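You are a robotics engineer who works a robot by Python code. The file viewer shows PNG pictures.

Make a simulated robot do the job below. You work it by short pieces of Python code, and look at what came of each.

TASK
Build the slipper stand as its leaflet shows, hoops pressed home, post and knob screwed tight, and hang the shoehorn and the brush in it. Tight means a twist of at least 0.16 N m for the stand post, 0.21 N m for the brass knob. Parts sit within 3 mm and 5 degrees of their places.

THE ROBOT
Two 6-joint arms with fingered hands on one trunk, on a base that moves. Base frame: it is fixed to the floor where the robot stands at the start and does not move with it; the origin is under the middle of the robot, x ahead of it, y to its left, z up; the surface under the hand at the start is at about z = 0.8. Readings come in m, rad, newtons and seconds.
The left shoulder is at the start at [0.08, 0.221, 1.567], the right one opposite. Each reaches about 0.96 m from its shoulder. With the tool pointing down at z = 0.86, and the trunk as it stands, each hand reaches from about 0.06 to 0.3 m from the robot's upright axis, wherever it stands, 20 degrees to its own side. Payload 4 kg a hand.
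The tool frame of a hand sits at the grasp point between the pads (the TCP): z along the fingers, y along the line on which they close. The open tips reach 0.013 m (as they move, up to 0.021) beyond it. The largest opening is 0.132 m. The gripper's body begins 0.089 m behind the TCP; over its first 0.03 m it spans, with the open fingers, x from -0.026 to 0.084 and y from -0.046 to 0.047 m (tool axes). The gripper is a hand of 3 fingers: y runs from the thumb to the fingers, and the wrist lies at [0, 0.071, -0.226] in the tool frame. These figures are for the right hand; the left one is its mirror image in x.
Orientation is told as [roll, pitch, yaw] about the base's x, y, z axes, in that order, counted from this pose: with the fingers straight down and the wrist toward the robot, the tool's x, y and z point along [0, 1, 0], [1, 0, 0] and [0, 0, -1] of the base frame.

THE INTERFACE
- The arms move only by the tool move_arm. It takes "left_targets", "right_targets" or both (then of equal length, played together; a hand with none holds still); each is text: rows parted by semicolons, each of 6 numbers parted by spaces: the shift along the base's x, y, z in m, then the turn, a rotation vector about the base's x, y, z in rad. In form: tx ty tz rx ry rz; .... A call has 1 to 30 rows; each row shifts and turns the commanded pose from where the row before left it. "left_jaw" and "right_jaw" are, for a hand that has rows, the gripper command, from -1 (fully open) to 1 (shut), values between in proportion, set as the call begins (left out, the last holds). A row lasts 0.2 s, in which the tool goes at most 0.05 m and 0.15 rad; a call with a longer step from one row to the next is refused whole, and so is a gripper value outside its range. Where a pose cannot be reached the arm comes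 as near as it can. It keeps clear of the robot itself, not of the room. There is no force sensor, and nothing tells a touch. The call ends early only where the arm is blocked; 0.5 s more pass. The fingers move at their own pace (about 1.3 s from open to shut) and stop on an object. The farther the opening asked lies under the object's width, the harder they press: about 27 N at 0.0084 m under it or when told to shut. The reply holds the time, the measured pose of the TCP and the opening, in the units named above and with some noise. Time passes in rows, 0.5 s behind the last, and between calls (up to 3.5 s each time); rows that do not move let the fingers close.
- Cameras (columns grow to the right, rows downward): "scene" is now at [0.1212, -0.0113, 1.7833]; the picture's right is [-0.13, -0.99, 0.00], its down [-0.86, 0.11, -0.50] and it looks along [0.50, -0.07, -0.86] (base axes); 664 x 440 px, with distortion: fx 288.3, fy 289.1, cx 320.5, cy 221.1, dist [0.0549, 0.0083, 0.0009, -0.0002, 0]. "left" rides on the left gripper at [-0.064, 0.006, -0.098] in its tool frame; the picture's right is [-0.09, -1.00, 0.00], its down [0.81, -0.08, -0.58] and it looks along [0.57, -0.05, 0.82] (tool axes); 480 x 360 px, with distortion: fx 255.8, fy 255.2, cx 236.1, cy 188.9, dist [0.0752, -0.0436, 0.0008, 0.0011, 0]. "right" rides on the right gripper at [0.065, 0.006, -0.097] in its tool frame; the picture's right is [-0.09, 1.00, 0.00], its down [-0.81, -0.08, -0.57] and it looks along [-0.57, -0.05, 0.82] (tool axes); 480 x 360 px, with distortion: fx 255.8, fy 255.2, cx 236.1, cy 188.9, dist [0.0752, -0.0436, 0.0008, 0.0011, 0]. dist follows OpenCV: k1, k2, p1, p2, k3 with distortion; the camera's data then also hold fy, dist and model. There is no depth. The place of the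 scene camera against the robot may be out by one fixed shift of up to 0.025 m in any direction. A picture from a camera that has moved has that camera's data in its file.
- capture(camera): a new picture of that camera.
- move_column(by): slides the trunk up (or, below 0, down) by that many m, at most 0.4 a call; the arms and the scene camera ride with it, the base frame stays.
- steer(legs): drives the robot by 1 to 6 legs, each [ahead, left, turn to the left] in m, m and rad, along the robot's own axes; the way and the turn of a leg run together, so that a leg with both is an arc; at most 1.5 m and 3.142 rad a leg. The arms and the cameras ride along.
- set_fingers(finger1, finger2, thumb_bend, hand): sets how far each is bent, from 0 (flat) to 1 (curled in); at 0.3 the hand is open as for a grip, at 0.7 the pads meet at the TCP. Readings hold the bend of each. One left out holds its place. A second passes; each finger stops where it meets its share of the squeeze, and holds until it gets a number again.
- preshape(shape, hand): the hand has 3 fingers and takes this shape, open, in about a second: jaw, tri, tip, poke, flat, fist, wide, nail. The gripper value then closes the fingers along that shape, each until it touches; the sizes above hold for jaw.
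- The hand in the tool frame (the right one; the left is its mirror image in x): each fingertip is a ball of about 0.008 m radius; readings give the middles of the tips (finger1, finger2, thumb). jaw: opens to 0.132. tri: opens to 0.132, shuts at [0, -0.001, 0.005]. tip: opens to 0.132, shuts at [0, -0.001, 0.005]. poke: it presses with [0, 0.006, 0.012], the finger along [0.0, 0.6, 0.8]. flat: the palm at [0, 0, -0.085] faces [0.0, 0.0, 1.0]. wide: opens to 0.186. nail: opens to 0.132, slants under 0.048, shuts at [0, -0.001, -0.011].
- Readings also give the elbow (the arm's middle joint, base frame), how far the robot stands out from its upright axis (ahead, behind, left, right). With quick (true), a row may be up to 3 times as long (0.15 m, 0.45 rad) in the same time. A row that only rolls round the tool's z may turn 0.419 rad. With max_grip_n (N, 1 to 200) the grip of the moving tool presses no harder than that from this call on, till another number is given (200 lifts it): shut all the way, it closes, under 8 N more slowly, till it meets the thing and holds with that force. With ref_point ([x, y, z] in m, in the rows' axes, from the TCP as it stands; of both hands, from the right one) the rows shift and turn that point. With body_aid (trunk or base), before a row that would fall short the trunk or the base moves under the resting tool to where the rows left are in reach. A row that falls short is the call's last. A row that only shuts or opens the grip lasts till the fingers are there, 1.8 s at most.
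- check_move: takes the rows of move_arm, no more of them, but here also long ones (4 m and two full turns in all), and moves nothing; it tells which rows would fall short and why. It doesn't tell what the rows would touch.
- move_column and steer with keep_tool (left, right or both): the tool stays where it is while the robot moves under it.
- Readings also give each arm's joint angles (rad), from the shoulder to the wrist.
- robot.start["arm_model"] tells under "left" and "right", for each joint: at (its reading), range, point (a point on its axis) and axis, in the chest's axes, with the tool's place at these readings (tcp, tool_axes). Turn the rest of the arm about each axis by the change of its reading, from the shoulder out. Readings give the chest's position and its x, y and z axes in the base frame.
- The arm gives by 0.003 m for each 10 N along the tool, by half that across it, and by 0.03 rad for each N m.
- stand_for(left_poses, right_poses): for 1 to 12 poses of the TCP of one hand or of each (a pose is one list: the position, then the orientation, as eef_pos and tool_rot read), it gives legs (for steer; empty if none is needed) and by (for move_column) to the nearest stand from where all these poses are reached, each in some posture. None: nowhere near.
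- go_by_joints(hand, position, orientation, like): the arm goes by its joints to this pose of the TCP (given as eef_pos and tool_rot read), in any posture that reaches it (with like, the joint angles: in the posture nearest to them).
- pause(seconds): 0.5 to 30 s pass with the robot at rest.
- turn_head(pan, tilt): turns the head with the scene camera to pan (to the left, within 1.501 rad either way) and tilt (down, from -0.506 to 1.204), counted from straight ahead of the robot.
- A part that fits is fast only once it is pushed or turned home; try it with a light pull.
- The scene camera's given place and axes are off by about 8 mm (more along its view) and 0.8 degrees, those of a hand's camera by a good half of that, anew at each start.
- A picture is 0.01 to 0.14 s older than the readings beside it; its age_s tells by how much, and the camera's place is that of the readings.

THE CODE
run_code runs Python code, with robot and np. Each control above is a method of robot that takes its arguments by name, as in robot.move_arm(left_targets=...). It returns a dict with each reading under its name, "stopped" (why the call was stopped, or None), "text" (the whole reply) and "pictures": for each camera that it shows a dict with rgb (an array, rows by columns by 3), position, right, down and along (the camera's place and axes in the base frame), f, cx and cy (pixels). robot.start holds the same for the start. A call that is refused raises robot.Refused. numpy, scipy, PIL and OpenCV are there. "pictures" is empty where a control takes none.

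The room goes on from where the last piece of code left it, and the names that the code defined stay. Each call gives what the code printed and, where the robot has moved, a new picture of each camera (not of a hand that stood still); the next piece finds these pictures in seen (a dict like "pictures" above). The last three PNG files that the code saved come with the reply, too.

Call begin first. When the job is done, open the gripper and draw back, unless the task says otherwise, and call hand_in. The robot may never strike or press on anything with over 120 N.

Request:
begin()

```text
The code runs in /workdir/runs/start0.
time: 0.0
left_eef_pos: [0.7286, 0.2204, 1.0359]
left_tool_rot: [0.001, -0.498, 0.0]
left_finger_gap: 0.1319
left_shape: jaw
left_bend: [0.3, 0.3, 0.3]
left_fingertips: [[-0.0128, 0.0742, 0.0046], [0.0124, 0.074, 0.0053], [-0.0002, -0.0757, 0.0039]]
left_joint angles: [0.0, 0.641, 0.0, 0.99, 0.0, -1.824, 0.0]
left_elbow: [0.3364, 0.22, 1.2871]
right_eef_pos: [0.6291, -0.2594, 0.9851]
right_tool_rot: [0.001, 0.001, 0.002]
right_finger_gap: 0.1322
right_shape: jaw
right_bend: [0.3, 0.3, 0.3]
right_fingertips: [[0.012, 0.074, 0.0051], [-0.0119, 0.0743, 0.0052], [0.0001, -0.0751, 0.0039]]
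right_joint angles: [0.063, 0.796, 0.0, 0.536, -0.045, -2.026, -0.068]
right_elbow: [0.3766, -0.2374, 1.3295]
trunk travel left (down, up): [-0.82, 0.02]
robot x, y, heading: [0.0001, 0.003, -0.005]
stands out: [0.807, 0.29, 0.292, 0.301]
chest position: [0.0064, -0.0002, 1.5668]
chest axes: [[1.0, 0.0, -0.0038], [0.0, 1.0, 0.0001], [0.0038, -0.0001, 1.0]]
head pan, tilt: [-0.131, 1.038]
at 0 s; pictures: scene, right, left
```

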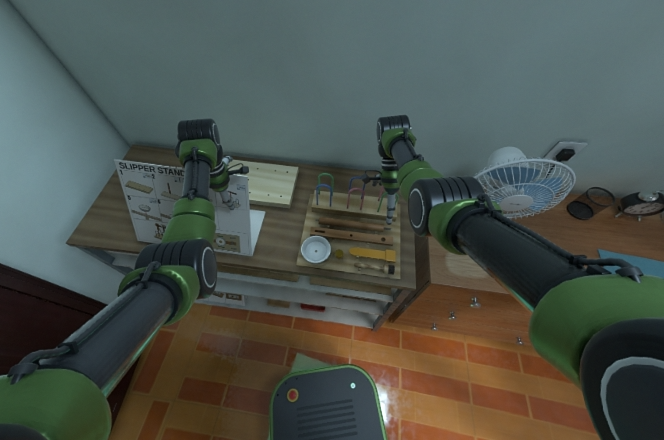

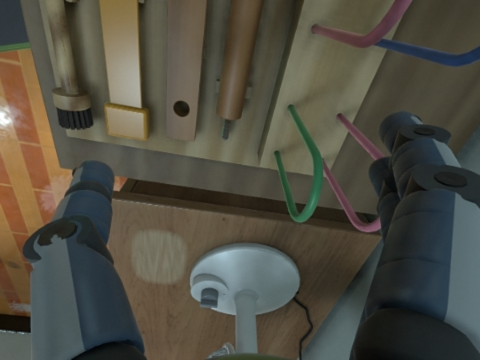

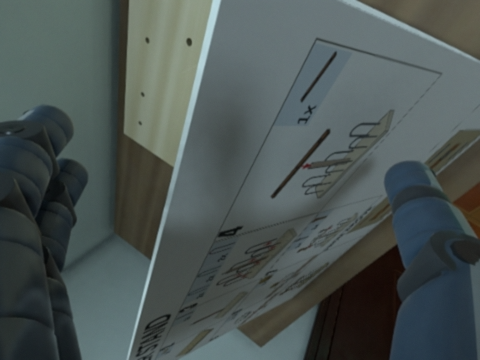

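```python
import cv2, numpy as np
from PIL import Image
S=robot.start
print(S.keys())
print(S['arm_model'])
for k,p in S['pictures'].items():
    print(k,{a:b for a,b in p.items() if a!='rgb'})
def save(name,img,crop=None,s=3):
    a=img['rgb'] if isinstance(img,dict) else img
    a=np.asarray(a)
    if crop: a=a[crop[1]:crop[3],crop[0]:crop[2]]
    a=cv2.resize(a,None,fx=s,fy=s,interpolation=cv2.INTER_CUBIC)
    Image.fromarray(a).save(name)
save('a.png',S['pictures']['scene'],(60,110,440,320),4)
```

```text
dict_keys(['stopped', 'text', 'time', 'left_eef_pos', 'left_tool_rot', 'left_finger_gap', 'left_shape', 'left_bend', 'left_fingertips', 'left_joint angles', 'left_elbow', 'right_eef_pos', 'right_tool_rot', 'right_finger_gap', 'right_shape', 'right_bend', 'right_fingertips', 'right_joint angles', 'right_elbow', 'trunk travel left (down, up)', 'robot x, y, heading', 'stands out', 'chest position', 'chest axes', 'head pan, tilt', 'pictures', 'arm_model'])
{'left': {'at': [0.0, 0.63966, 0.0, 0.98943, 0.0, -1.82457, -0.00017], 'range': [[-1.8675, 1.8675], [-1.15192, 2.16421], [0.0, 0.0], [0.03491, 2.56563], [-2.86234, 2.86234], [-2.00713, 2.00713], [-3.00197, 3.00197]], 'point': [[0.0737, 0.221, 0.104], [0.0741, 0.221, 0.0004], [0.1416, 0.221, -0.0896], [0.3295, 0.221, -0.2768], [0.441, 0.221, -0.3079], [0.6732, 0.221, -0.2935], [0.6598, 0.221, -0.3622]], 'axis': [[-0.0038, 0.0001, 1.0], [0.0, -1.0, 0.0001], [0.0, 0.0, 0.0], [0.0, -1.0, 0.0001], [-0.9981, 0.0, -0.062], [0.0, -1.0, 0.0], [0.1906, 0.0, 0.9817]], 'slides': [False, False, False, False, False, False, False], 'tcp': [0.7207, 0.2209, -0.5251], 'tool_axes': [[0.0001, 1.0, -0.0001], [0.8745, -0.0001, 0.485], [0.485, -0.0001, -0.8745]]}, 'right': {'at': [0.06283, 0.7957, 0.0, 0.53564, -0.04468, -2.0258, -0.06789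], 'range': [[-1.8675, 1.8675], [-1.15192, 2.16421], [0.0, 0.0], [0.03491, 2.56563], [-2.86234, 2.86234], [-2.00713, 2.00713], [-3.00197, 3.00197]], 'point': [[0.0737, -0.2206, 0.1041], [0.0741, -0.2206, 0.0004], [0.1546, -0.2257, -0.078], [0.3689, -0.2392, -0.2337], [0.4662, -0.2453, -0.2962], [0.6919, -0.2595, -0.3505], [0.6472, -0.2595, -0.4044]], 'axis': [[0.0038, -0.0001, -1.0], [-0.0628, -0.998, -0.0001], [0.0, 0.0, 0.0], [-0.0628, -0.998, -0.0001], [0.9704, -0.061, -0.2335], [-0.0523, -0.9977, 0.0433], [-0.6381, 0.0, -0.7699]], 'slides': [False, False, False, False, False, False, False], 'tcp': [0.6226, -0.2595, -0.5766], 'tool_axes': [[0.0, 1.0, 0.0], [1.0, 0.0, 0.0061], [0.0061, 0.0, -1.0]]}}
scene {'position': array([ 0.1212, -0.0113,  1.7833]), 'right': array([-1.306e-01, -9.914e-01,  4.000e-04]), 'down': array([-0.8563,  0.1126, -0.504 ]), 'along': array([ 0.4997, -0.0662, -0.8637]), 'f': 288.3, 'cx': 320.5, 'cy': 221.1, 'fy': 289.1, 'dist': array([ 0.0549,  0.0083,  0.0009, -0.0002,  0.    ]), 'model': 'radial', 'age_s': 0.041}
right {'position': array([ 0.6355, -0.1937,  1.084 ]), 'right': array([ 0.9957, -0.0926, -0.0026]), 'down': array([-0.0743, -0.8144,  0.5755]), 'along': array([-0.0554, -0.5728, -0.8178]), 'f': 255.8, 'cx': 236.1, 'cy': 188.9, 'fy': 255.2, 'dist': array([ 0.0752, -0.0436,  0.0008,  0.0011,  0.    ]), 'model': 'radial', 'age_s': 0.034}
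left {'position': array([0.686 , 0.1571, 1.1265]), 'right': array([-0.8747, -0.0922, -0.476 ]), 'down': array([-0.3413,  0.8143,  0.4695]), 'along': array([ 0.3443,  0.573 , -0.7437]), 'f': 255.8, 'cx': 236.1, 'cy': 188.9, 'fy': 255.2, 'dist': array([ 0.0752, -0.0436,  0.0008,  0.0011,  0.    ]), 'model': 'radial', 'age_s': 0.032}
at 0 s; pictures: a.png
```

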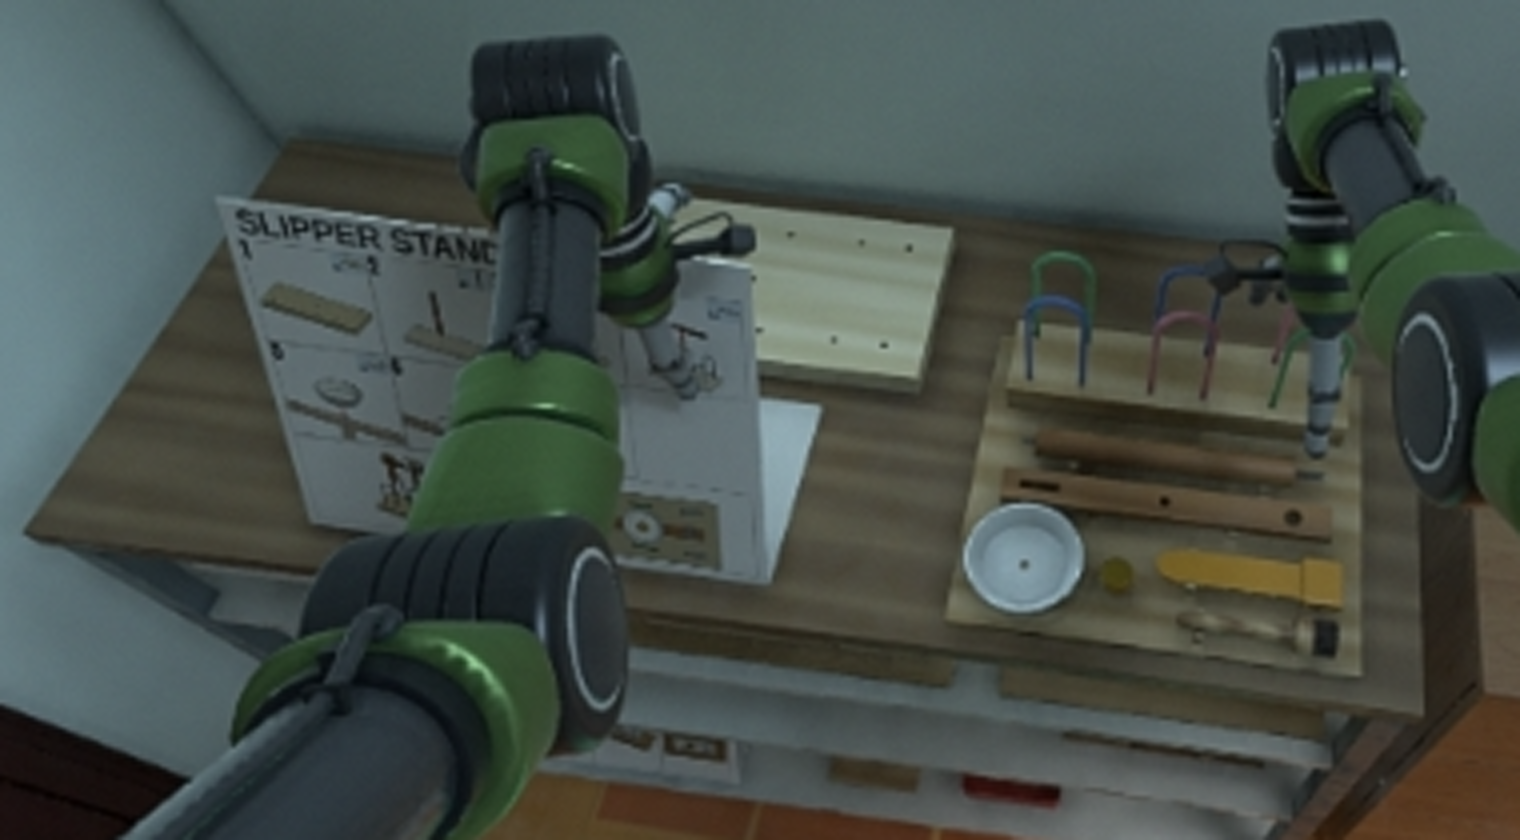

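```python
from scipy.spatial.transform import Rotation as Rot
np.set_printoptions(precision=4,suppress=True,linewidth=150)
R0=np.array([[0,1,0],[1,0,0],[0,0,-1.]])
def rpy2R(r): return Rot.from_euler('xyz',r).as_matrix()@R0
def R2rpy(R): return Rot.from_matrix(R@R0.T).as_euler('xyz')
def KD(p): return np.array([[p['f'],0,p['cx']],[0,p.get('fy',p['f']),p['cy']],[0,0,1.]]),np.array(p['dist'],float)
def camR(p):
    M=np.array([p['right'],p['down'],p['along']]).T
    u,s,v=np.linalg.svd(M); return u@v
def ray(p,uv):
    K,D=KD(p)
    n=cv2.undistortPointsIter(np.array([[uv]],float),K,D,None,None,(3,50,1e-9))[0,0]
    d=camR(p)@np.array([n[0],n[1],1]); return np.array(p['position']),d/np.linalg.norm(d)
def onz(p,uv,z):
    o,d=ray(p,uv); return o+d*(z-o[2])/d[2]
def proj(p,X):
    K,D=KD(p); X=np.atleast_2d(np.array(X,float))
    c=(X-p['position'])@camR(p)
    return cv2.projectPoints(c,np.zeros(3),np.zeros(3),K,D)[0][:,0]
def tri(obs):
    A=np.zeros((3,3));b=np.zeros(3)
    for p,uv in obs:
        o,d=ray(p,uv);M=np.eye(3)-np.outer(d,d);A+=M;b+=M@o
    X=np.linalg.solve(A,b)
    return X,[np.round(proj(p,X)[0]-uv,1) for p,uv in obs]
P=S['pictures']
sc=P['scene']
def s4(u,v): return (60+u/4,110+v/4)
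for n,uv in dict(lf_br=(768,582),lf_bl=(310,523),lfbase_far=(822,405),board_nr=(918,390),board_fr=(953,230),tray_nl=(948,620),tray_nr=(1360,673),tray_fl=(1003,338),tab_nl=(27,530),tab_nr=(1420,712),tab_fl=(290,142),dish=(1024,565),knob=(1116,577)).items():
    print(n,onz(sc,s4(*uv),0.8))
print(tri([(sc,s4(751,266)),(P['left'],(222,0))]))
for z in (1.0,1.05,1.1): print(onz(sc,s4(751,266),z),onz(sc,s4(218,198),z))
```

```text
lf_br [0.5782 0.1822 0.8   ]
lf_bl [0.6956 0.5984 0.8   ]
lfbase_far [0.7643 0.1266 0.8   ]
board_nr [0.7696 0.0297 0.8   ]
board_fr [ 0.974  -0.0249  0.8   ]
tray_nl [0.5192 0.0217 0.8   ]
tray_nr [ 0.4234 -0.3338  0.8   ]
tray_fl [ 0.8224 -0.0631  0.8   ]
tab_nl [0.722  0.8386 0.8   ]
tab_nr [ 0.3833 -0.3753  0.8   ]
tab_fl [1.192  0.7031 0.8   ]
dish [ 0.5639 -0.0531  0.8   ]
knob [ 0.5409 -0.136   0.8   ]
(array([0.7498, 0.1513, 1.031 ]), [array([-1.3,  1.7]), array([-14.4, -19.7])])
[0.7827 0.1536 1.    ] [0.9128 0.6049 1.    ]
[0.7404 0.1431 1.05  ] [0.8622 0.5656 1.05  ]
[0.6982 0.1325 1.1   ] [0.8117 0.5263 1.1   ]
at 0 s; pictures: none, as the robot has not moved
```

```python
last=dict(S)
def upd(r):
    global last
    for k,v in r.items():
        if k not in('pictures','text'): last[k]=v
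    if r.get('stopped'): print('STOPPED:',r['stopped'])
    return r
def pose(h): return np.array(last[h+'_eef_pos']),rpy2R(last[h+'_tool_rot'])
def rows2txt(rows): return '; '.join(' '.join('%.5f'%v for v in r) for r in rows)
def mkrows(p0,Ra,p1,Rb,vs=0.04,ws=0.12,n=None):
    d=np.array(p1)-p0; w=Rot.from_matrix(Rb@Ra.T).as_rotvec()
    if n is None: n=max(1,int(np.ceil(max(np.linalg.norm(d)/vs,np.linalg.norm(w)/ws))))
    return [np.r_[d/n,w/n]]*n
def st(h):
    print(h,'t',last['time'],'pos',np.array(last[h+'_eef_pos']),'rot',np.array(last[h+'_tool_rot']),'gap',last[h+'_finger_gap'],'q',np.array(last[h+'_joint angles']))
def send(h,rows,jaw=None,**kw):
    r=None
    for i in range(0,len(rows),30):
        a={h+'_targets':rows2txt(rows[i:i+30])}
        if jaw is not None: a[h+'_jaw']=jaw
        r=upd(robot.move_arm(**a,**kw))
        if r.get('stopped'): break
    return r
def go(h,p=None,R=None,vs=0.04,ws=0.12,jaw=None,quiet=False,**kw):
    p0,Ra=pose(h)
    p=p0 if p is None else np.array(p,float); R=Ra if R is None else R
    r=send(h,mkrows(p0,Ra,p,R,vs,ws),jaw,**kw)
    if not quiet: st(h)
    return r
def rel(h,d=(0,0,0),w=(0,0,0),vs=0.04,ws=0.12,jaw=None,quiet=False,**kw):
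    d=np.array(d,float);w=np.array(w,float)
    n=max(1,int(np.ceil(max(np.linalg.norm(d)/vs,np.linalg.norm(w)/ws)-1e-9)))
    r=send(h,[np.r_[d/n,w/n]]*n,jaw,**kw)
    if not quiet: st(h)
    return r
def chk(h,p,R):
    p0,Ra=pose(h)
    r=robot.check_move(**{h+'_targets':rows2txt(mkrows(p0,Ra,p,R,0.15,0.4))})
    return r['text']
r=rel('left',(-0.05,0,0.10))
print(r['text'])
for yaw in (-0.9,-1.3,-1.7):
  R=Rot.from_euler('y',-0.3).as_matrix()@rpy2R([0,0,yaw])
  print(yaw,chk('left',[0.56,0.40,1.08],R))
```

```text
left t 1.6 pos [0.7034 0.2199 1.084 ] rot [ 0.001 -0.497  0.001] gap 0.1319 q [ 0.     0.565  0.     1.258  0.    -2.021  0.   ]
time: 1.6
left_eef_pos: [0.7034, 0.2199, 1.084]
left_tool_rot: [0.001, -0.497, 0.001]
left_finger_gap: 0.1319
left_shape: jaw
left_bend: [0.3, 0.3, 0.3]
left_fingertips: [[-0.0128, 0.0742, 0.0046], [0.0124, 0.074, 0.0053], [-0.0002, -0.0757, 0.0039]]
left_joint angles: [0.0, 0.565, 0.0, 1.258, 0.0, -2.021, 0.0]
left_elbow: [0.3124, 0.2207, 1.2725]
left hand out of reach, approached as far as the arm can: row 2 (row 2: joint 5 at its end (1 is at the shoulder); short by 0.021 m and 0.0 rad)
right_eef_pos: [0.6289, -0.2593, 0.9852]
right_tool_rot: [0.001, 0.002, 0.002]
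right_finger_gap: 0.1322
right_shape: jaw
right_bend: [0.3, 0.3, 0.3]
right_fingertips: [[0.012, 0.074, 0.0051], [-0.0119, 0.0743, 0.0052], [0.0001, -0.0751, 0.0039]]
right_joint angles: [0.063, 0.801, 0.0, 0.525, -0.044, -2.023, -0.068]
right_elbow: [0.3747, -0.2407, 1.3328]
left joints allow a turn about the tool's z of: [2.967, -2.967]
trunk travel left (down, up): [-0.82, 0.02]
robot x, y, heading: [0.0001, 0.003, -0.005]
stands out: [0.783, 0.29, 0.292, 0.301]
chest position: [0.0052, -0.0003, 1.5666]
chest axes: [[1.0, 0.0, -0.0034], [0.0, 1.0, 0.0001], [0.0034, -0.0001, 1.0]]
head pan, tilt: [-0.131, 1.038]
-0.9 left hand would fall short: row 1, 2, 3 (row 1: joint 5 at its end (1 is at the shoulder); short by 0.077 m and 0.314 rad; another posture of the arm reaches the last pose; with body_aid the robot looks for a place from which the rows are in reach)
left fingertips at the last pose, as now bent (base frame): [[0.596, 0.335, 1.088], [0.614, 0.35, 1.093], [0.516, 0.459, 1.064]]
-1.3 left hand would fall short: row 1, 2, 3, 4 (row 1: joint 5 at its end (1 is at the shoulder); short by 0.058 m and 0.332 rad; another posture of the arm reaches the last pose; with body_aid the robot looks for a place from which the rows are in reach)
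left fingertips at the last pose, as now bent (base frame): [[0.568, 0.326, 1.079], [0.59, 0.333, 1.086], [0.541, 0.473, 1.071]]
-1.7 left hand would fall short: row 1, 2 (row 1: joint 5 at its end (1 is at the shoulder); short by 0.047 m and 0.349 rad; another posture of the arm reaches the last pose; with body_aid the robot looks for a place from which the rows are in reach)
left fingertips at the last pose, as now bent (base frame): [[0.54, 0.329, 1.071], [0.563, 0.326, 1.078], [0.57, 0.475, 1.08]]
at 2 s; pictures: scene, left
```

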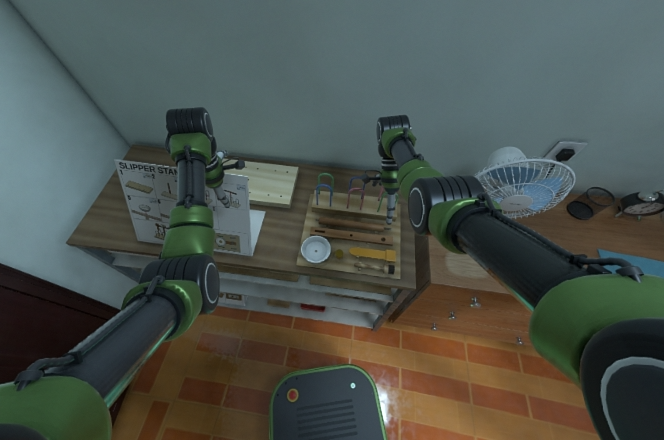

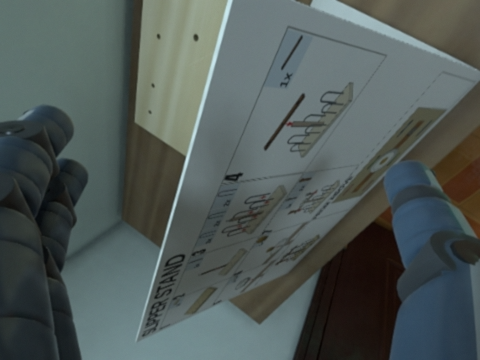

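```python
from scipy.optimize import least_squares
AM=S['arm_model']
JI=[0,1,3,4,5,6]
def chest():
    return np.array(last['chest position']),np.array(last['chest axes']).T
def fk_c(h,q,allp=False):
    m=AM[h]; R=np.eye(3); t=np.zeros(3); pts=[]
    for i in range(7):
        pts.append(R@np.array(m['point'][i])+t)
        if i==2: continue
        a=np.array(m['axis'][i]);a=a/np.linalg.norm(a);c=np.array(m['point'][i])
        Ri=cv2.Rodrigues(a*(q[i]-m['at'][i]))[0]
        t=R@(c-Ri@c)+t; R=R@Ri
    p=R@np.array(m['tcp'])+t; Rt=R@np.array(m['tool_axes']).T
    return (p,Rt,pts) if allp else (p,Rt)
def fk(h,q,ch=None):
    c,C=ch or chest(); p,R=fk_c(h,q); return c+C@p,C@R
def ik(h,p,R,q0=None,ch=None):
    q0=np.array(last[h+'_joint angles'] if q0 is None else q0,float)
    rg=np.array(AM[h]['range'])[JI]
    def f(x):
        q=np.zeros(7);q[JI]=x;pp,RR=fk(h,q,ch)
        return np.r_[pp-p,0.3*cv2.Rodrigues(RR@R.T)[0][:,0]]
    s=least_squares(f,np.clip(q0[JI],rg[:,0]+1e-3,rg[:,1]-1e-3),bounds=(rg[:,0],rg[:,1]),max_nfev=60)
    q=np.zeros(7);q[JI]=s.x
    return q,np.linalg.norm(s.fun),np.min(np.minimum(s.x-rg[:,0],rg[:,1]-s.x))
for h in('left','right'):
    p,R=fk(h,last[h+'_joint angles']);print(p,R2rpy(R),pose(h)[0])
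CAM={'left':(np.array([-0.064,0.006,-0.098]),np.array([[-0.09,-1,0],[0.81,-0.08,-0.58],[0.57,-0.05,0.82]]).T),
     'right':(np.array([0.065,0.006,-0.097]),np.array([[-0.09,1,0],[-0.81,-0.08,-0.57],[-0.57,-0.05,0.82]]).T)}
for yaw in (0,-0.5,-1,-1.5,-2,-2.5,-2.9):
    R=rpy2R([0,0,yaw])
    print(yaw,*ik('left',np.array([0.58,0.40,1.05]),R,[0,.6,0,1,0,-1.5,0]))
for yaw in (0,0.5,1,1.5,2,2.5,2.9,-0.5,-1,-1.5,-2,-2.5,-2.9):
    R=rpy2R([0,0,yaw])
    print(yaw,*ik('right',np.array([0.6,-0.2,0.9]),R,[0,.6,0,1,0,-1.5,-yaw]))
```

```text
[0.6991 0.2207 1.0873] [ 0.0001 -0.5005  0.    ] [0.7034 0.2199 1.084 ]
[ 0.6259 -0.2597  0.9879] [ 0.001  -0.0002 -0.0001] [ 0.6289 -0.2593  0.9852]
0 [ 0.3042  0.9979  0.      0.2565 -0.212  -2.0071 -0.3199] 0.043214778714511015 4.440892098500626e-16
-0.5 [ 0.2654  0.6697  0.      0.8752 -0.5268 -2.0071 -0.9102] 0.039078522849316656 4.440892098500626e-16
-1 [ 0.2187  0.4858  0.      1.261  -0.7007 -1.9311 -1.4128] 4.393454253161928e-15 0.07605906081214364
-1.5 [ 0.2117  0.3841  0.      1.42   -0.6931 -1.6603 -1.8282] 6.934532665320658e-13 0.34683903427112095
-2 [ 0.2392  0.2956  0.      1.5502 -0.5379 -1.3948 -2.2674] 5.970232901775982e-09 0.6123102192392629
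-2.5 [ 0.299   0.2412  0.      1.6266 -0.233  -1.2084 -2.7911] 4.4614935247035627e-13 0.2108939154527576
-2.9 [ 0.2616  0.2207  0.      1.637  -0.1231 -1.1502 -3.002 ] 0.05640076940208939 4.440892098500626e-16
0 [-0.0355  0.8257  0.      0.2118  0.0231 -1.7087  0.0308] 0.01371125823159967 0.17692004900423236
0.5 [-0.0935  0.8213  0.      0.2118 -0.2581 -1.6675 -0.3464] 0.009589585450948306 0.1769195828730113
1 [-0.143   0.6995  0.      0.4354 -0.5082 -1.6292 -0.7566] 8.553049454570257e-13 0.3779484160216171
1.5 [-0.1723  0.5084  0.      0.7786 -0.6753 -1.5051 -1.2051] 5.845750307513839e-07 0.5020419488099741
2 [-0.1718  0.3695  0.      1.0009 -0.7133 -1.2529 -1.6375] 2.007302305665826e-09 0.7542155289259684
2.5 [-0.1356  0.2682  0.      1.1495 -0.5803 -0.9649 -2.1384] 7.392004764667261e-09 0.8635900803514351
2.9 [-0.0836  0.2224  0.      1.2129 -0.2945 -0.7859 -2.6775] 8.722100748257891e-13 0.32445246047596665
-0.5 [ 0.0218  0.8196  0.      0.2118  0.3013 -1.652   0.4057] 0.008037263329434718 0.17692990448493287
-1 [ 0.0687  0.6601  0.      0.51    0.5428 -1.6256  0.8332] 7.214262432132564e-06 0.381536786217026
-1.5 [ 0.0939  0.4838  0.      0.8197  0.691  -1.4702  1.2743] 4.7613316932829005e-12 0.5369521939605684
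-2 [ 0.0879  0.3504  0.      1.0298  0.7053 -1.2067  1.7107] 2.4817812651447353e-09 0.8004697838888692
-2.5 [ 0.0459  0.2562  0.      1.1664  0.5375 -0.922   2.2345] 9.999156584979938e-10 0.7674609164975594
-2.9 [-0.009   0.2176  0.      1.2194  0.2158 -0.7643  2.8053] 1.7926324629217678e-12 0.1967167528518492
at 2 s; pictures: none, as the robot has not moved
```

```python
def plan(h,wps,verbose=True,vs=0.04,ws=0.12,ch=None,q=None,start=None):
    p0,Ra=start or pose(h); q=np.array(last[h+'_joint angles'] if q is None else q); rows=[]; worst=0; mm=9
    for p1,Rb in wps:
        rr=mkrows(p0,Ra,p1,Rb,vs,ws); rows+=rr
        for r in rr:
            p0=p0+r[:3];Ra=Rot.from_rotvec(r[3:]).as_matrix()@Ra
            q,e,m=ik(h,p0,Ra,q,ch); worst=max(worst,e); mm=min(mm,m)
    if verbose: print('plan rows',len(rows),'err %.4f margin %.2f'%(worst,mm),'q',q)
    return rows,worst,mm
p,R=pose('left')
R1=R@Rot.from_euler('z',1.2).as_matrix()
rows,e,m=plan('left',[(p,R1),(np.array([0.58,0.40,1.07]),Rot.from_euler('y',-0.1).as_matrix()@rpy2R([0,0,-1.8]))])
print(robot.check_move(left_targets=rows2txt(rows[:30]))['text'])
if e<0.005:
    r=send('left',rows);st('left')
    c=robot.capture(camera='left')
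    print(c.keys())
```

```text
plan rows 16 err 0.0000 margin 0.01 q [ 0.2344  0.2784  0.      1.6259 -0.5943 -1.4744 -2.0731]
every row is in reach
left fingertips at the last pose, as now bent (base frame): [[0.551, 0.331, 1.064], [0.575, 0.326, 1.066], [0.597, 0.474, 1.069]]
left t 5.3 pos [0.5795 0.3994 1.0708] rot [ 0.098  0.018 -1.8  ] gap 0.1319 q [ 0.241  0.267  0.     1.651 -0.585 -1.48  -2.086]
dict_keys(['stopped', 'text', 'taken', 'pictures'])
at 5 s; pictures: scene, left
```

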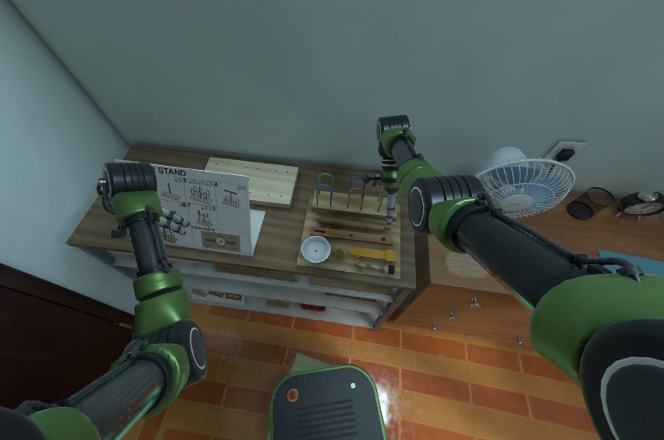

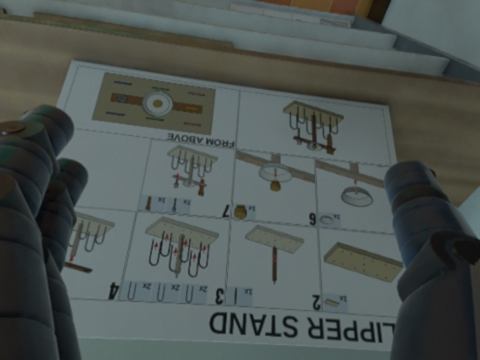

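```python
def cap(c): return robot.capture(camera=c)['pictures'][c]
def capavg(c,n=4):
    ps=[cap(c) for i in range(n)]
    p=dict(ps[-1]); p['rgb']=np.mean([np.asarray(x['rgb'],float) for x in ps],0).round().astype(np.uint8)
    for k in('position','right','down','along'): p[k]=np.mean([x[k] for x in ps],0)
    return p
def enh(a,g=0.8):
    a=np.asarray(a,float); hi=np.percentile(a,99.7); return (255*np.clip(a/hi,0,1)**g).astype(np.uint8)
L1=capavg('left')
save('a.png',enh(L1['rgb'][40:350,40:430][::-1,::-1]),None,4)
```

```text
at 5 s; pictures: a.png
```

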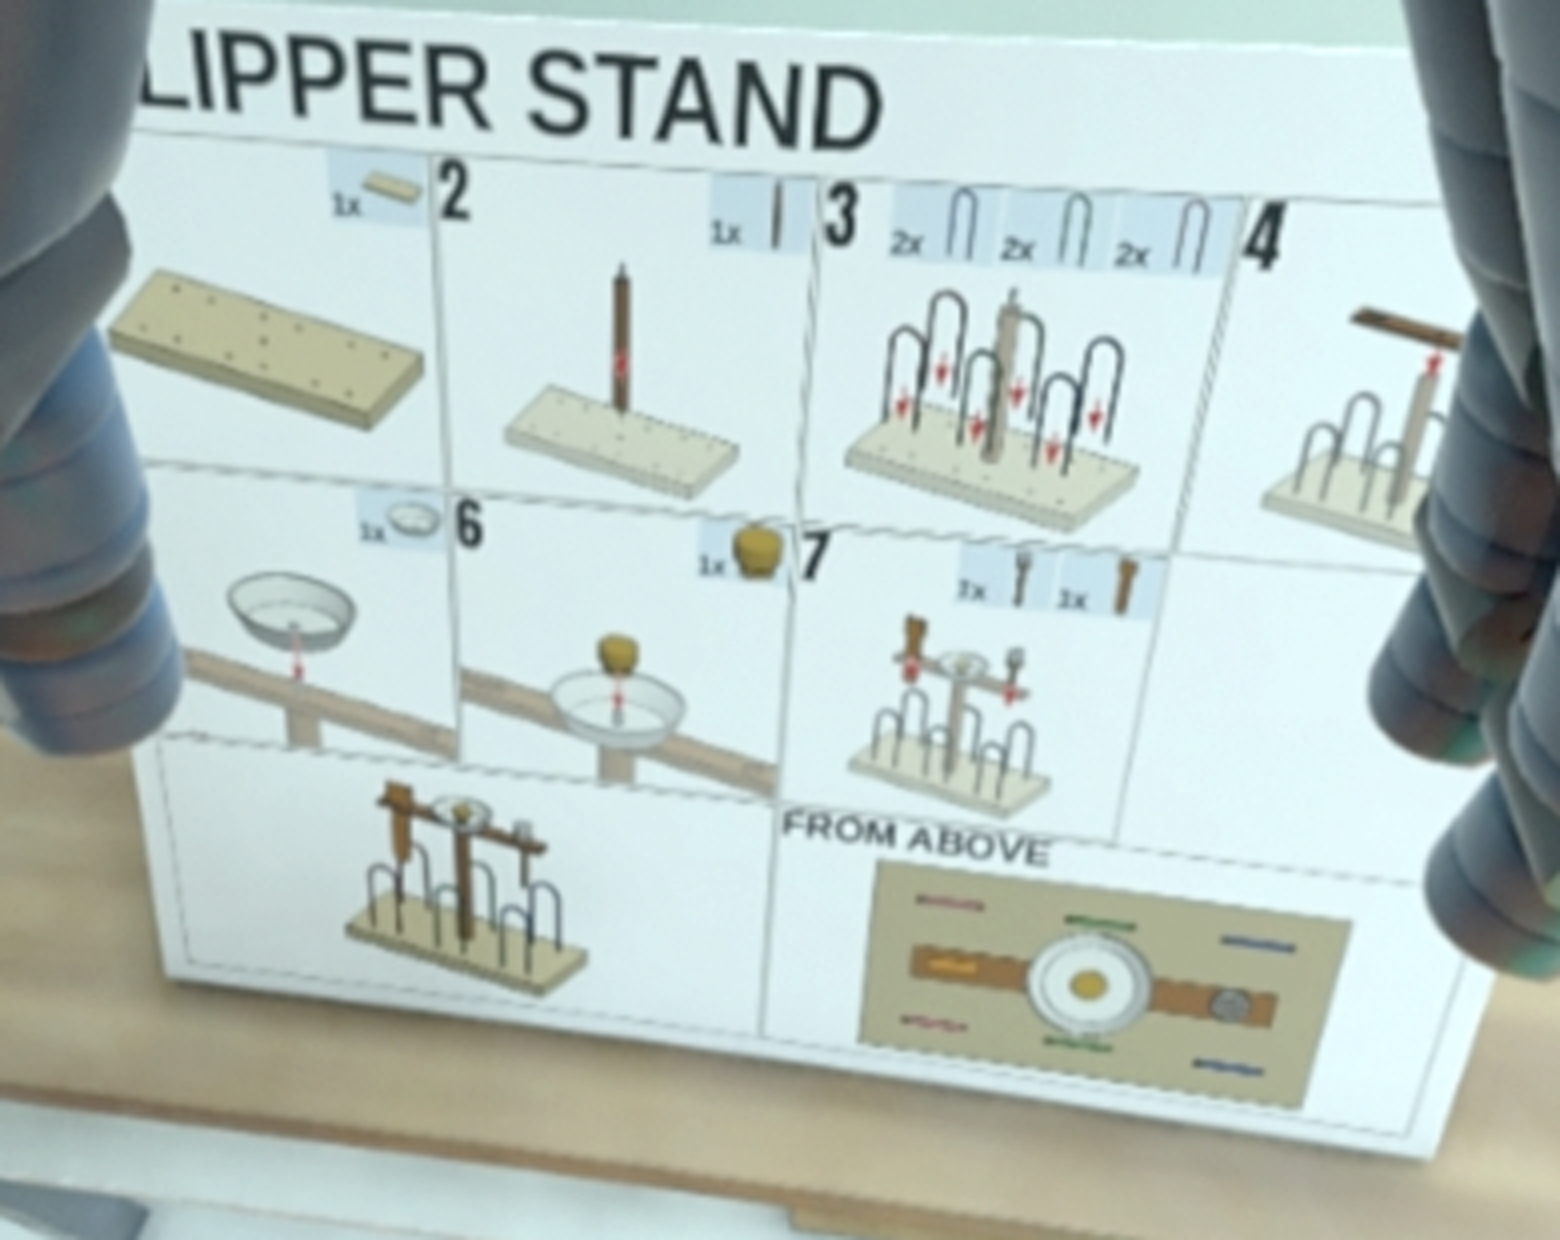

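```python
rows,e,m=plan('left',[(np.array([0.585,0.29,0.99]),Rot.from_euler('y',-0.1).as_matrix()@rpy2R([0,0,-1.8]))])
# leaflet plane estimate
A=onz(sc,s4(768,582),0.8);B=onz(sc,s4(310,523),0.8)
Tt,res=tri([(sc,s4(751,266)),(seen['scene'],(248,176.5))]) if False else (None,None)
print(tri([(sc,s4(768,582)),(L1,(71,61))]),tri([(sc,s4(310,523)),(L1,(388,105))]))
print(tri([(sc,s4(438,240)),(L1,(272,325))]))
```

```text
plan rows 4 err 0.0000 margin 0.54 q [-0.0013  0.2316  0.      1.4549 -0.6842 -1.4376 -1.7571]
(array([0.5769, 0.1843, 0.7939]), [array([-0.3,  1.1]), array([0.1, 3.3])]) (array([0.7063, 0.6179, 0.7753]), [array([-1.4,  1. ]), array([-3.5,  2.7])])
(array([0.8141, 0.4038, 1.0385]), [array([-2.2, -1.1]), array([-5. , -4.5])])
at 5 s; pictures: none, as the robot has not moved
```

```python
Rl=Rot.from_euler('y',-0.15).as_matrix()@rpy2R([0,0,-1.85])
rows,e,m=plan('left',[(np.array([0.60,0.26,0.93]),Rl)]);send('left',rows);st('left')
L2=capavg('left');save('a.png',enh(L2['rgb'][::-1,::-1]),None,3)
rows,e,m=plan('left',[(np.array([0.67,0.27,1.03]),Rl)]);send('left',rows);st('left')
L3=capavg('left');save('b.png',enh(L3['rgb'][::-1,::-1]),None,3)
rows,e,m=plan('left',[(np.array([0.64,0.45,1.0]),Rl),(np.array([0.65,0.46,0.94]),Rl)]);send('left',rows);st('left')
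L4=capavg('left');save('c.png',enh(L4['rgb'][::-1,::-1]),None,3)
```

```text
plan rows 5 err 0.0000 margin 0.57 q [-0.0635  0.2523  0.      1.2432 -0.7298 -1.2622 -1.5874]
left t 6.9 pos [0.5985 0.2615 0.9283] rot [ 0.14   0.042 -1.845] gap 0.1319 q [-0.059  0.239  0.     1.269 -0.728 -1.269 -1.597]
plan rows 4 err 0.0000 margin 0.61 q [-0.0346  0.4365  0.      1.2642 -0.6902 -1.399  -1.7474]
left t 8.3 pos [0.6701 0.2704 1.0307] rot [ 0.148  0.039 -1.846] gap 0.1319 q [-0.035  0.424  0.     1.293 -0.688 -1.408 -1.752]
plan rows 7 err 0.0000 margin 0.66 q [ 0.3202  0.5018  0.      0.8954 -0.6594 -0.9415 -1.8445]
left t 10.3 pos [0.6501 0.4597 0.9409] rot [ 0.144  0.045 -1.847] gap 0.1319 q [ 0.319  0.487  0.     0.932 -0.654 -0.955 -1.855]
at 10 s; pictures: scene, left, a.png, b.png, c.png
```

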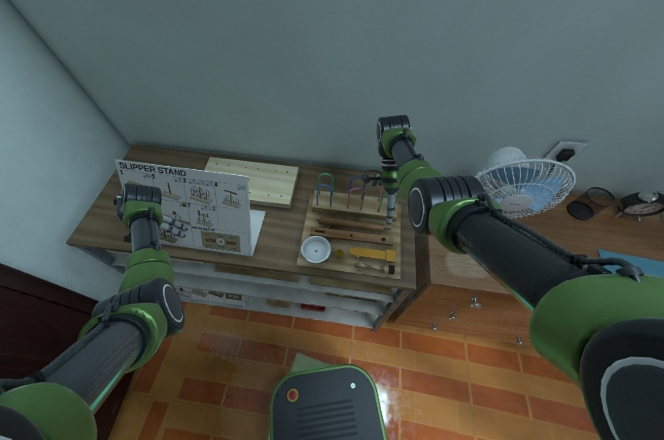

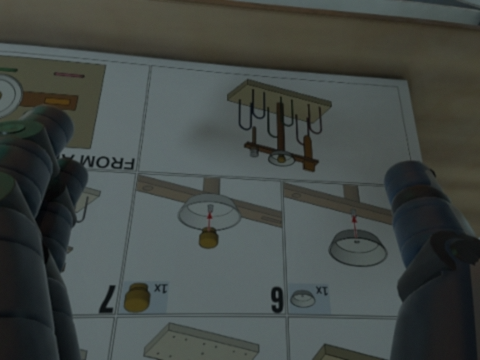

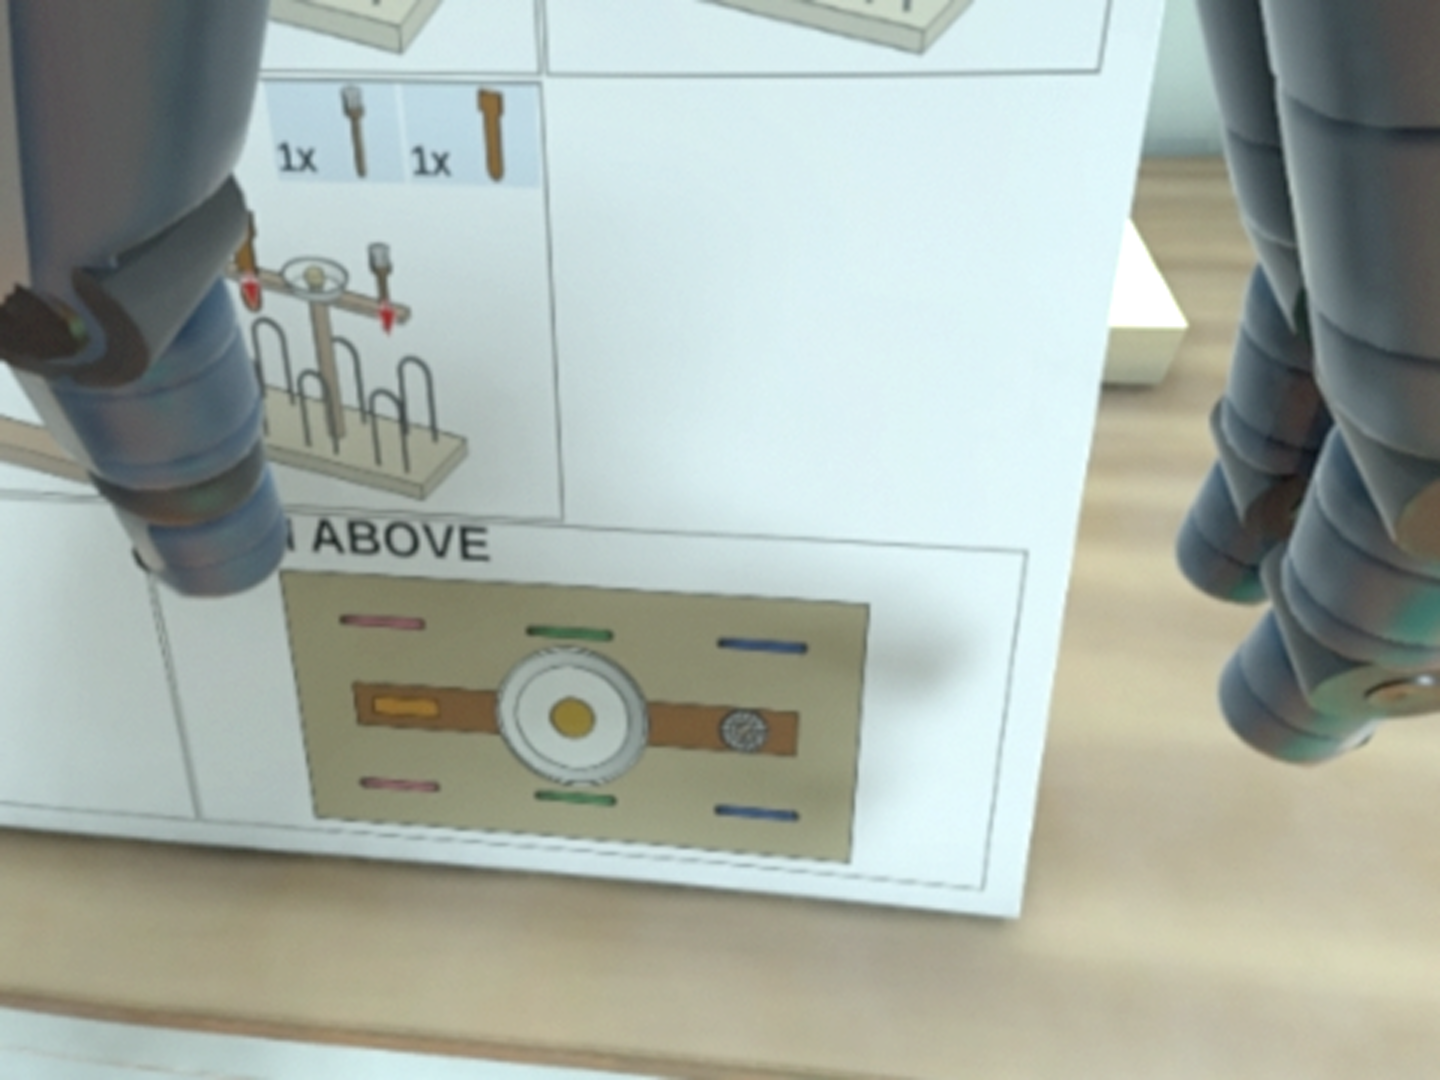

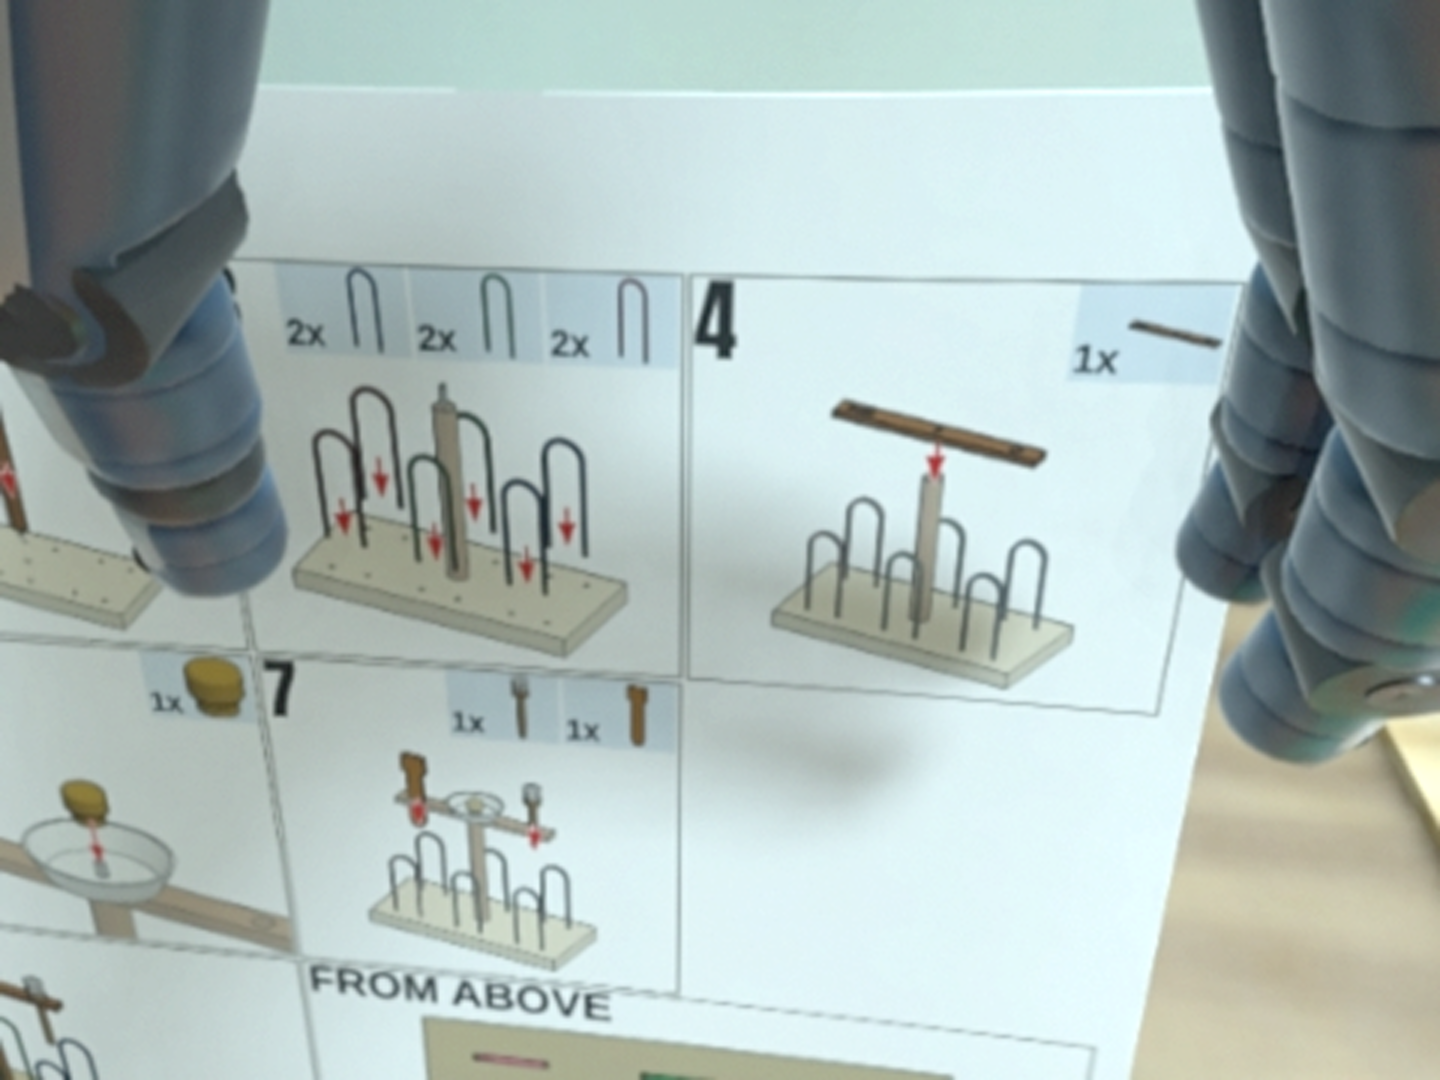

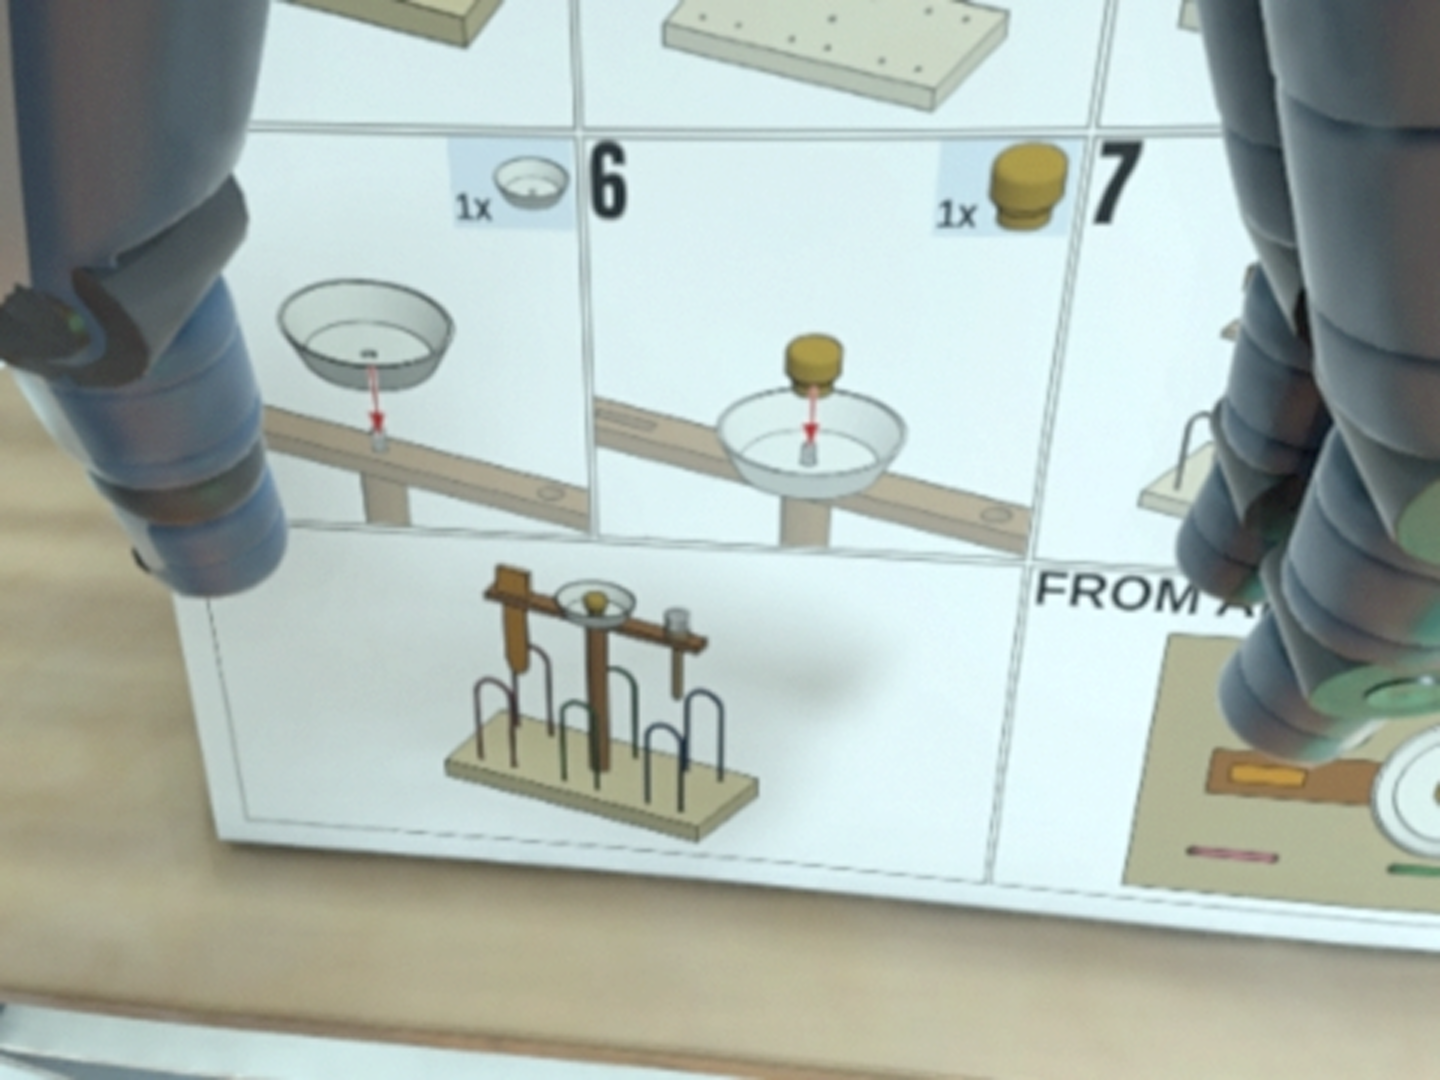

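```python
rows,e,m=plan('left',[(np.array([0.58,0.42,1.05]),Rl),(np.array([0.45,0.35,1.17]),Rl)]);send('left',rows);st('left')
sc2=capavg('scene')
save('a.png',enh(sc2['rgb'][130:440,50:450]),None,3.5)
for z in (0.2,0.25,0.3,0.35): print(z,onz(sc2,(327,366),z),onz(sc2,(272,400),z),onz(sc2,(384,400),z))
print(onz(sc2,(375,329),0),onz(sc2,(210,304),0))
a_t=np.radians(-15.6)
def uv(p): return np.array([p[0]*np.cos(a_t)+p[1]*np.sin(a_t),-p[0]*np.sin(a_t)+p[1]*np.cos(a_t),p[2]])
for n,px,z in [('bfl',(209,157),.82),('bfr',(298,167),.82),('bnr',(290,204),.82),('tabfl',(132,145.5),.8),('tabnl',(67,242.5),.8),('tabnr',(415,288),.8),('floor',(375,329),0)]:
    print(n,uv(onz(sc2,px,z)))
```

```text
plan rows 9 err 0.0000 margin 0.25 q [ 0.1887  0.0126  0.      2.2853 -0.5976 -1.7583 -2.2665]
left t 12.8 pos [0.4507 0.3501 1.1716] rot [ 0.143  0.042 -1.847] gap 0.1319 q [ 0.192  0.005  0.     2.299 -0.595 -1.761 -2.271]
0.2 [ 0.2263 -0.0578  0.2   ] [0.1262 0.2118 0.2   ] [ 0.0597 -0.2979  0.2   ]
0.25 [ 0.2229 -0.0564  0.25  ] [0.126  0.2048 0.25  ] [ 0.0616 -0.2889  0.25  ]
0.3 [ 0.2195 -0.0549  0.3   ] [0.1258 0.1978 0.3   ] [ 0.0635 -0.2798  0.3   ]
0.35 [ 0.2161 -0.0534  0.35  ] [0.1255 0.1907 0.35  ] [ 0.0653 -0.2708  0.35  ]
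[ 0.3913 -0.3685  0.    ] [0.6653 0.5924 0.    ]
bfl [0.9293 0.6311 0.82  ]
bfr [0.9306 0.2351 0.82  ]
bnr [0.737  0.2324 0.82  ]
tabfl [0.9589 1.0009 0.8   ]
tabnl [0.4694 1.0015 0.8   ]
tabnr [ 0.4693 -0.2588  0.8   ]
floor [ 0.476  -0.2497  0.    ]
at 13 s; pictures: scene, left, a.png
```

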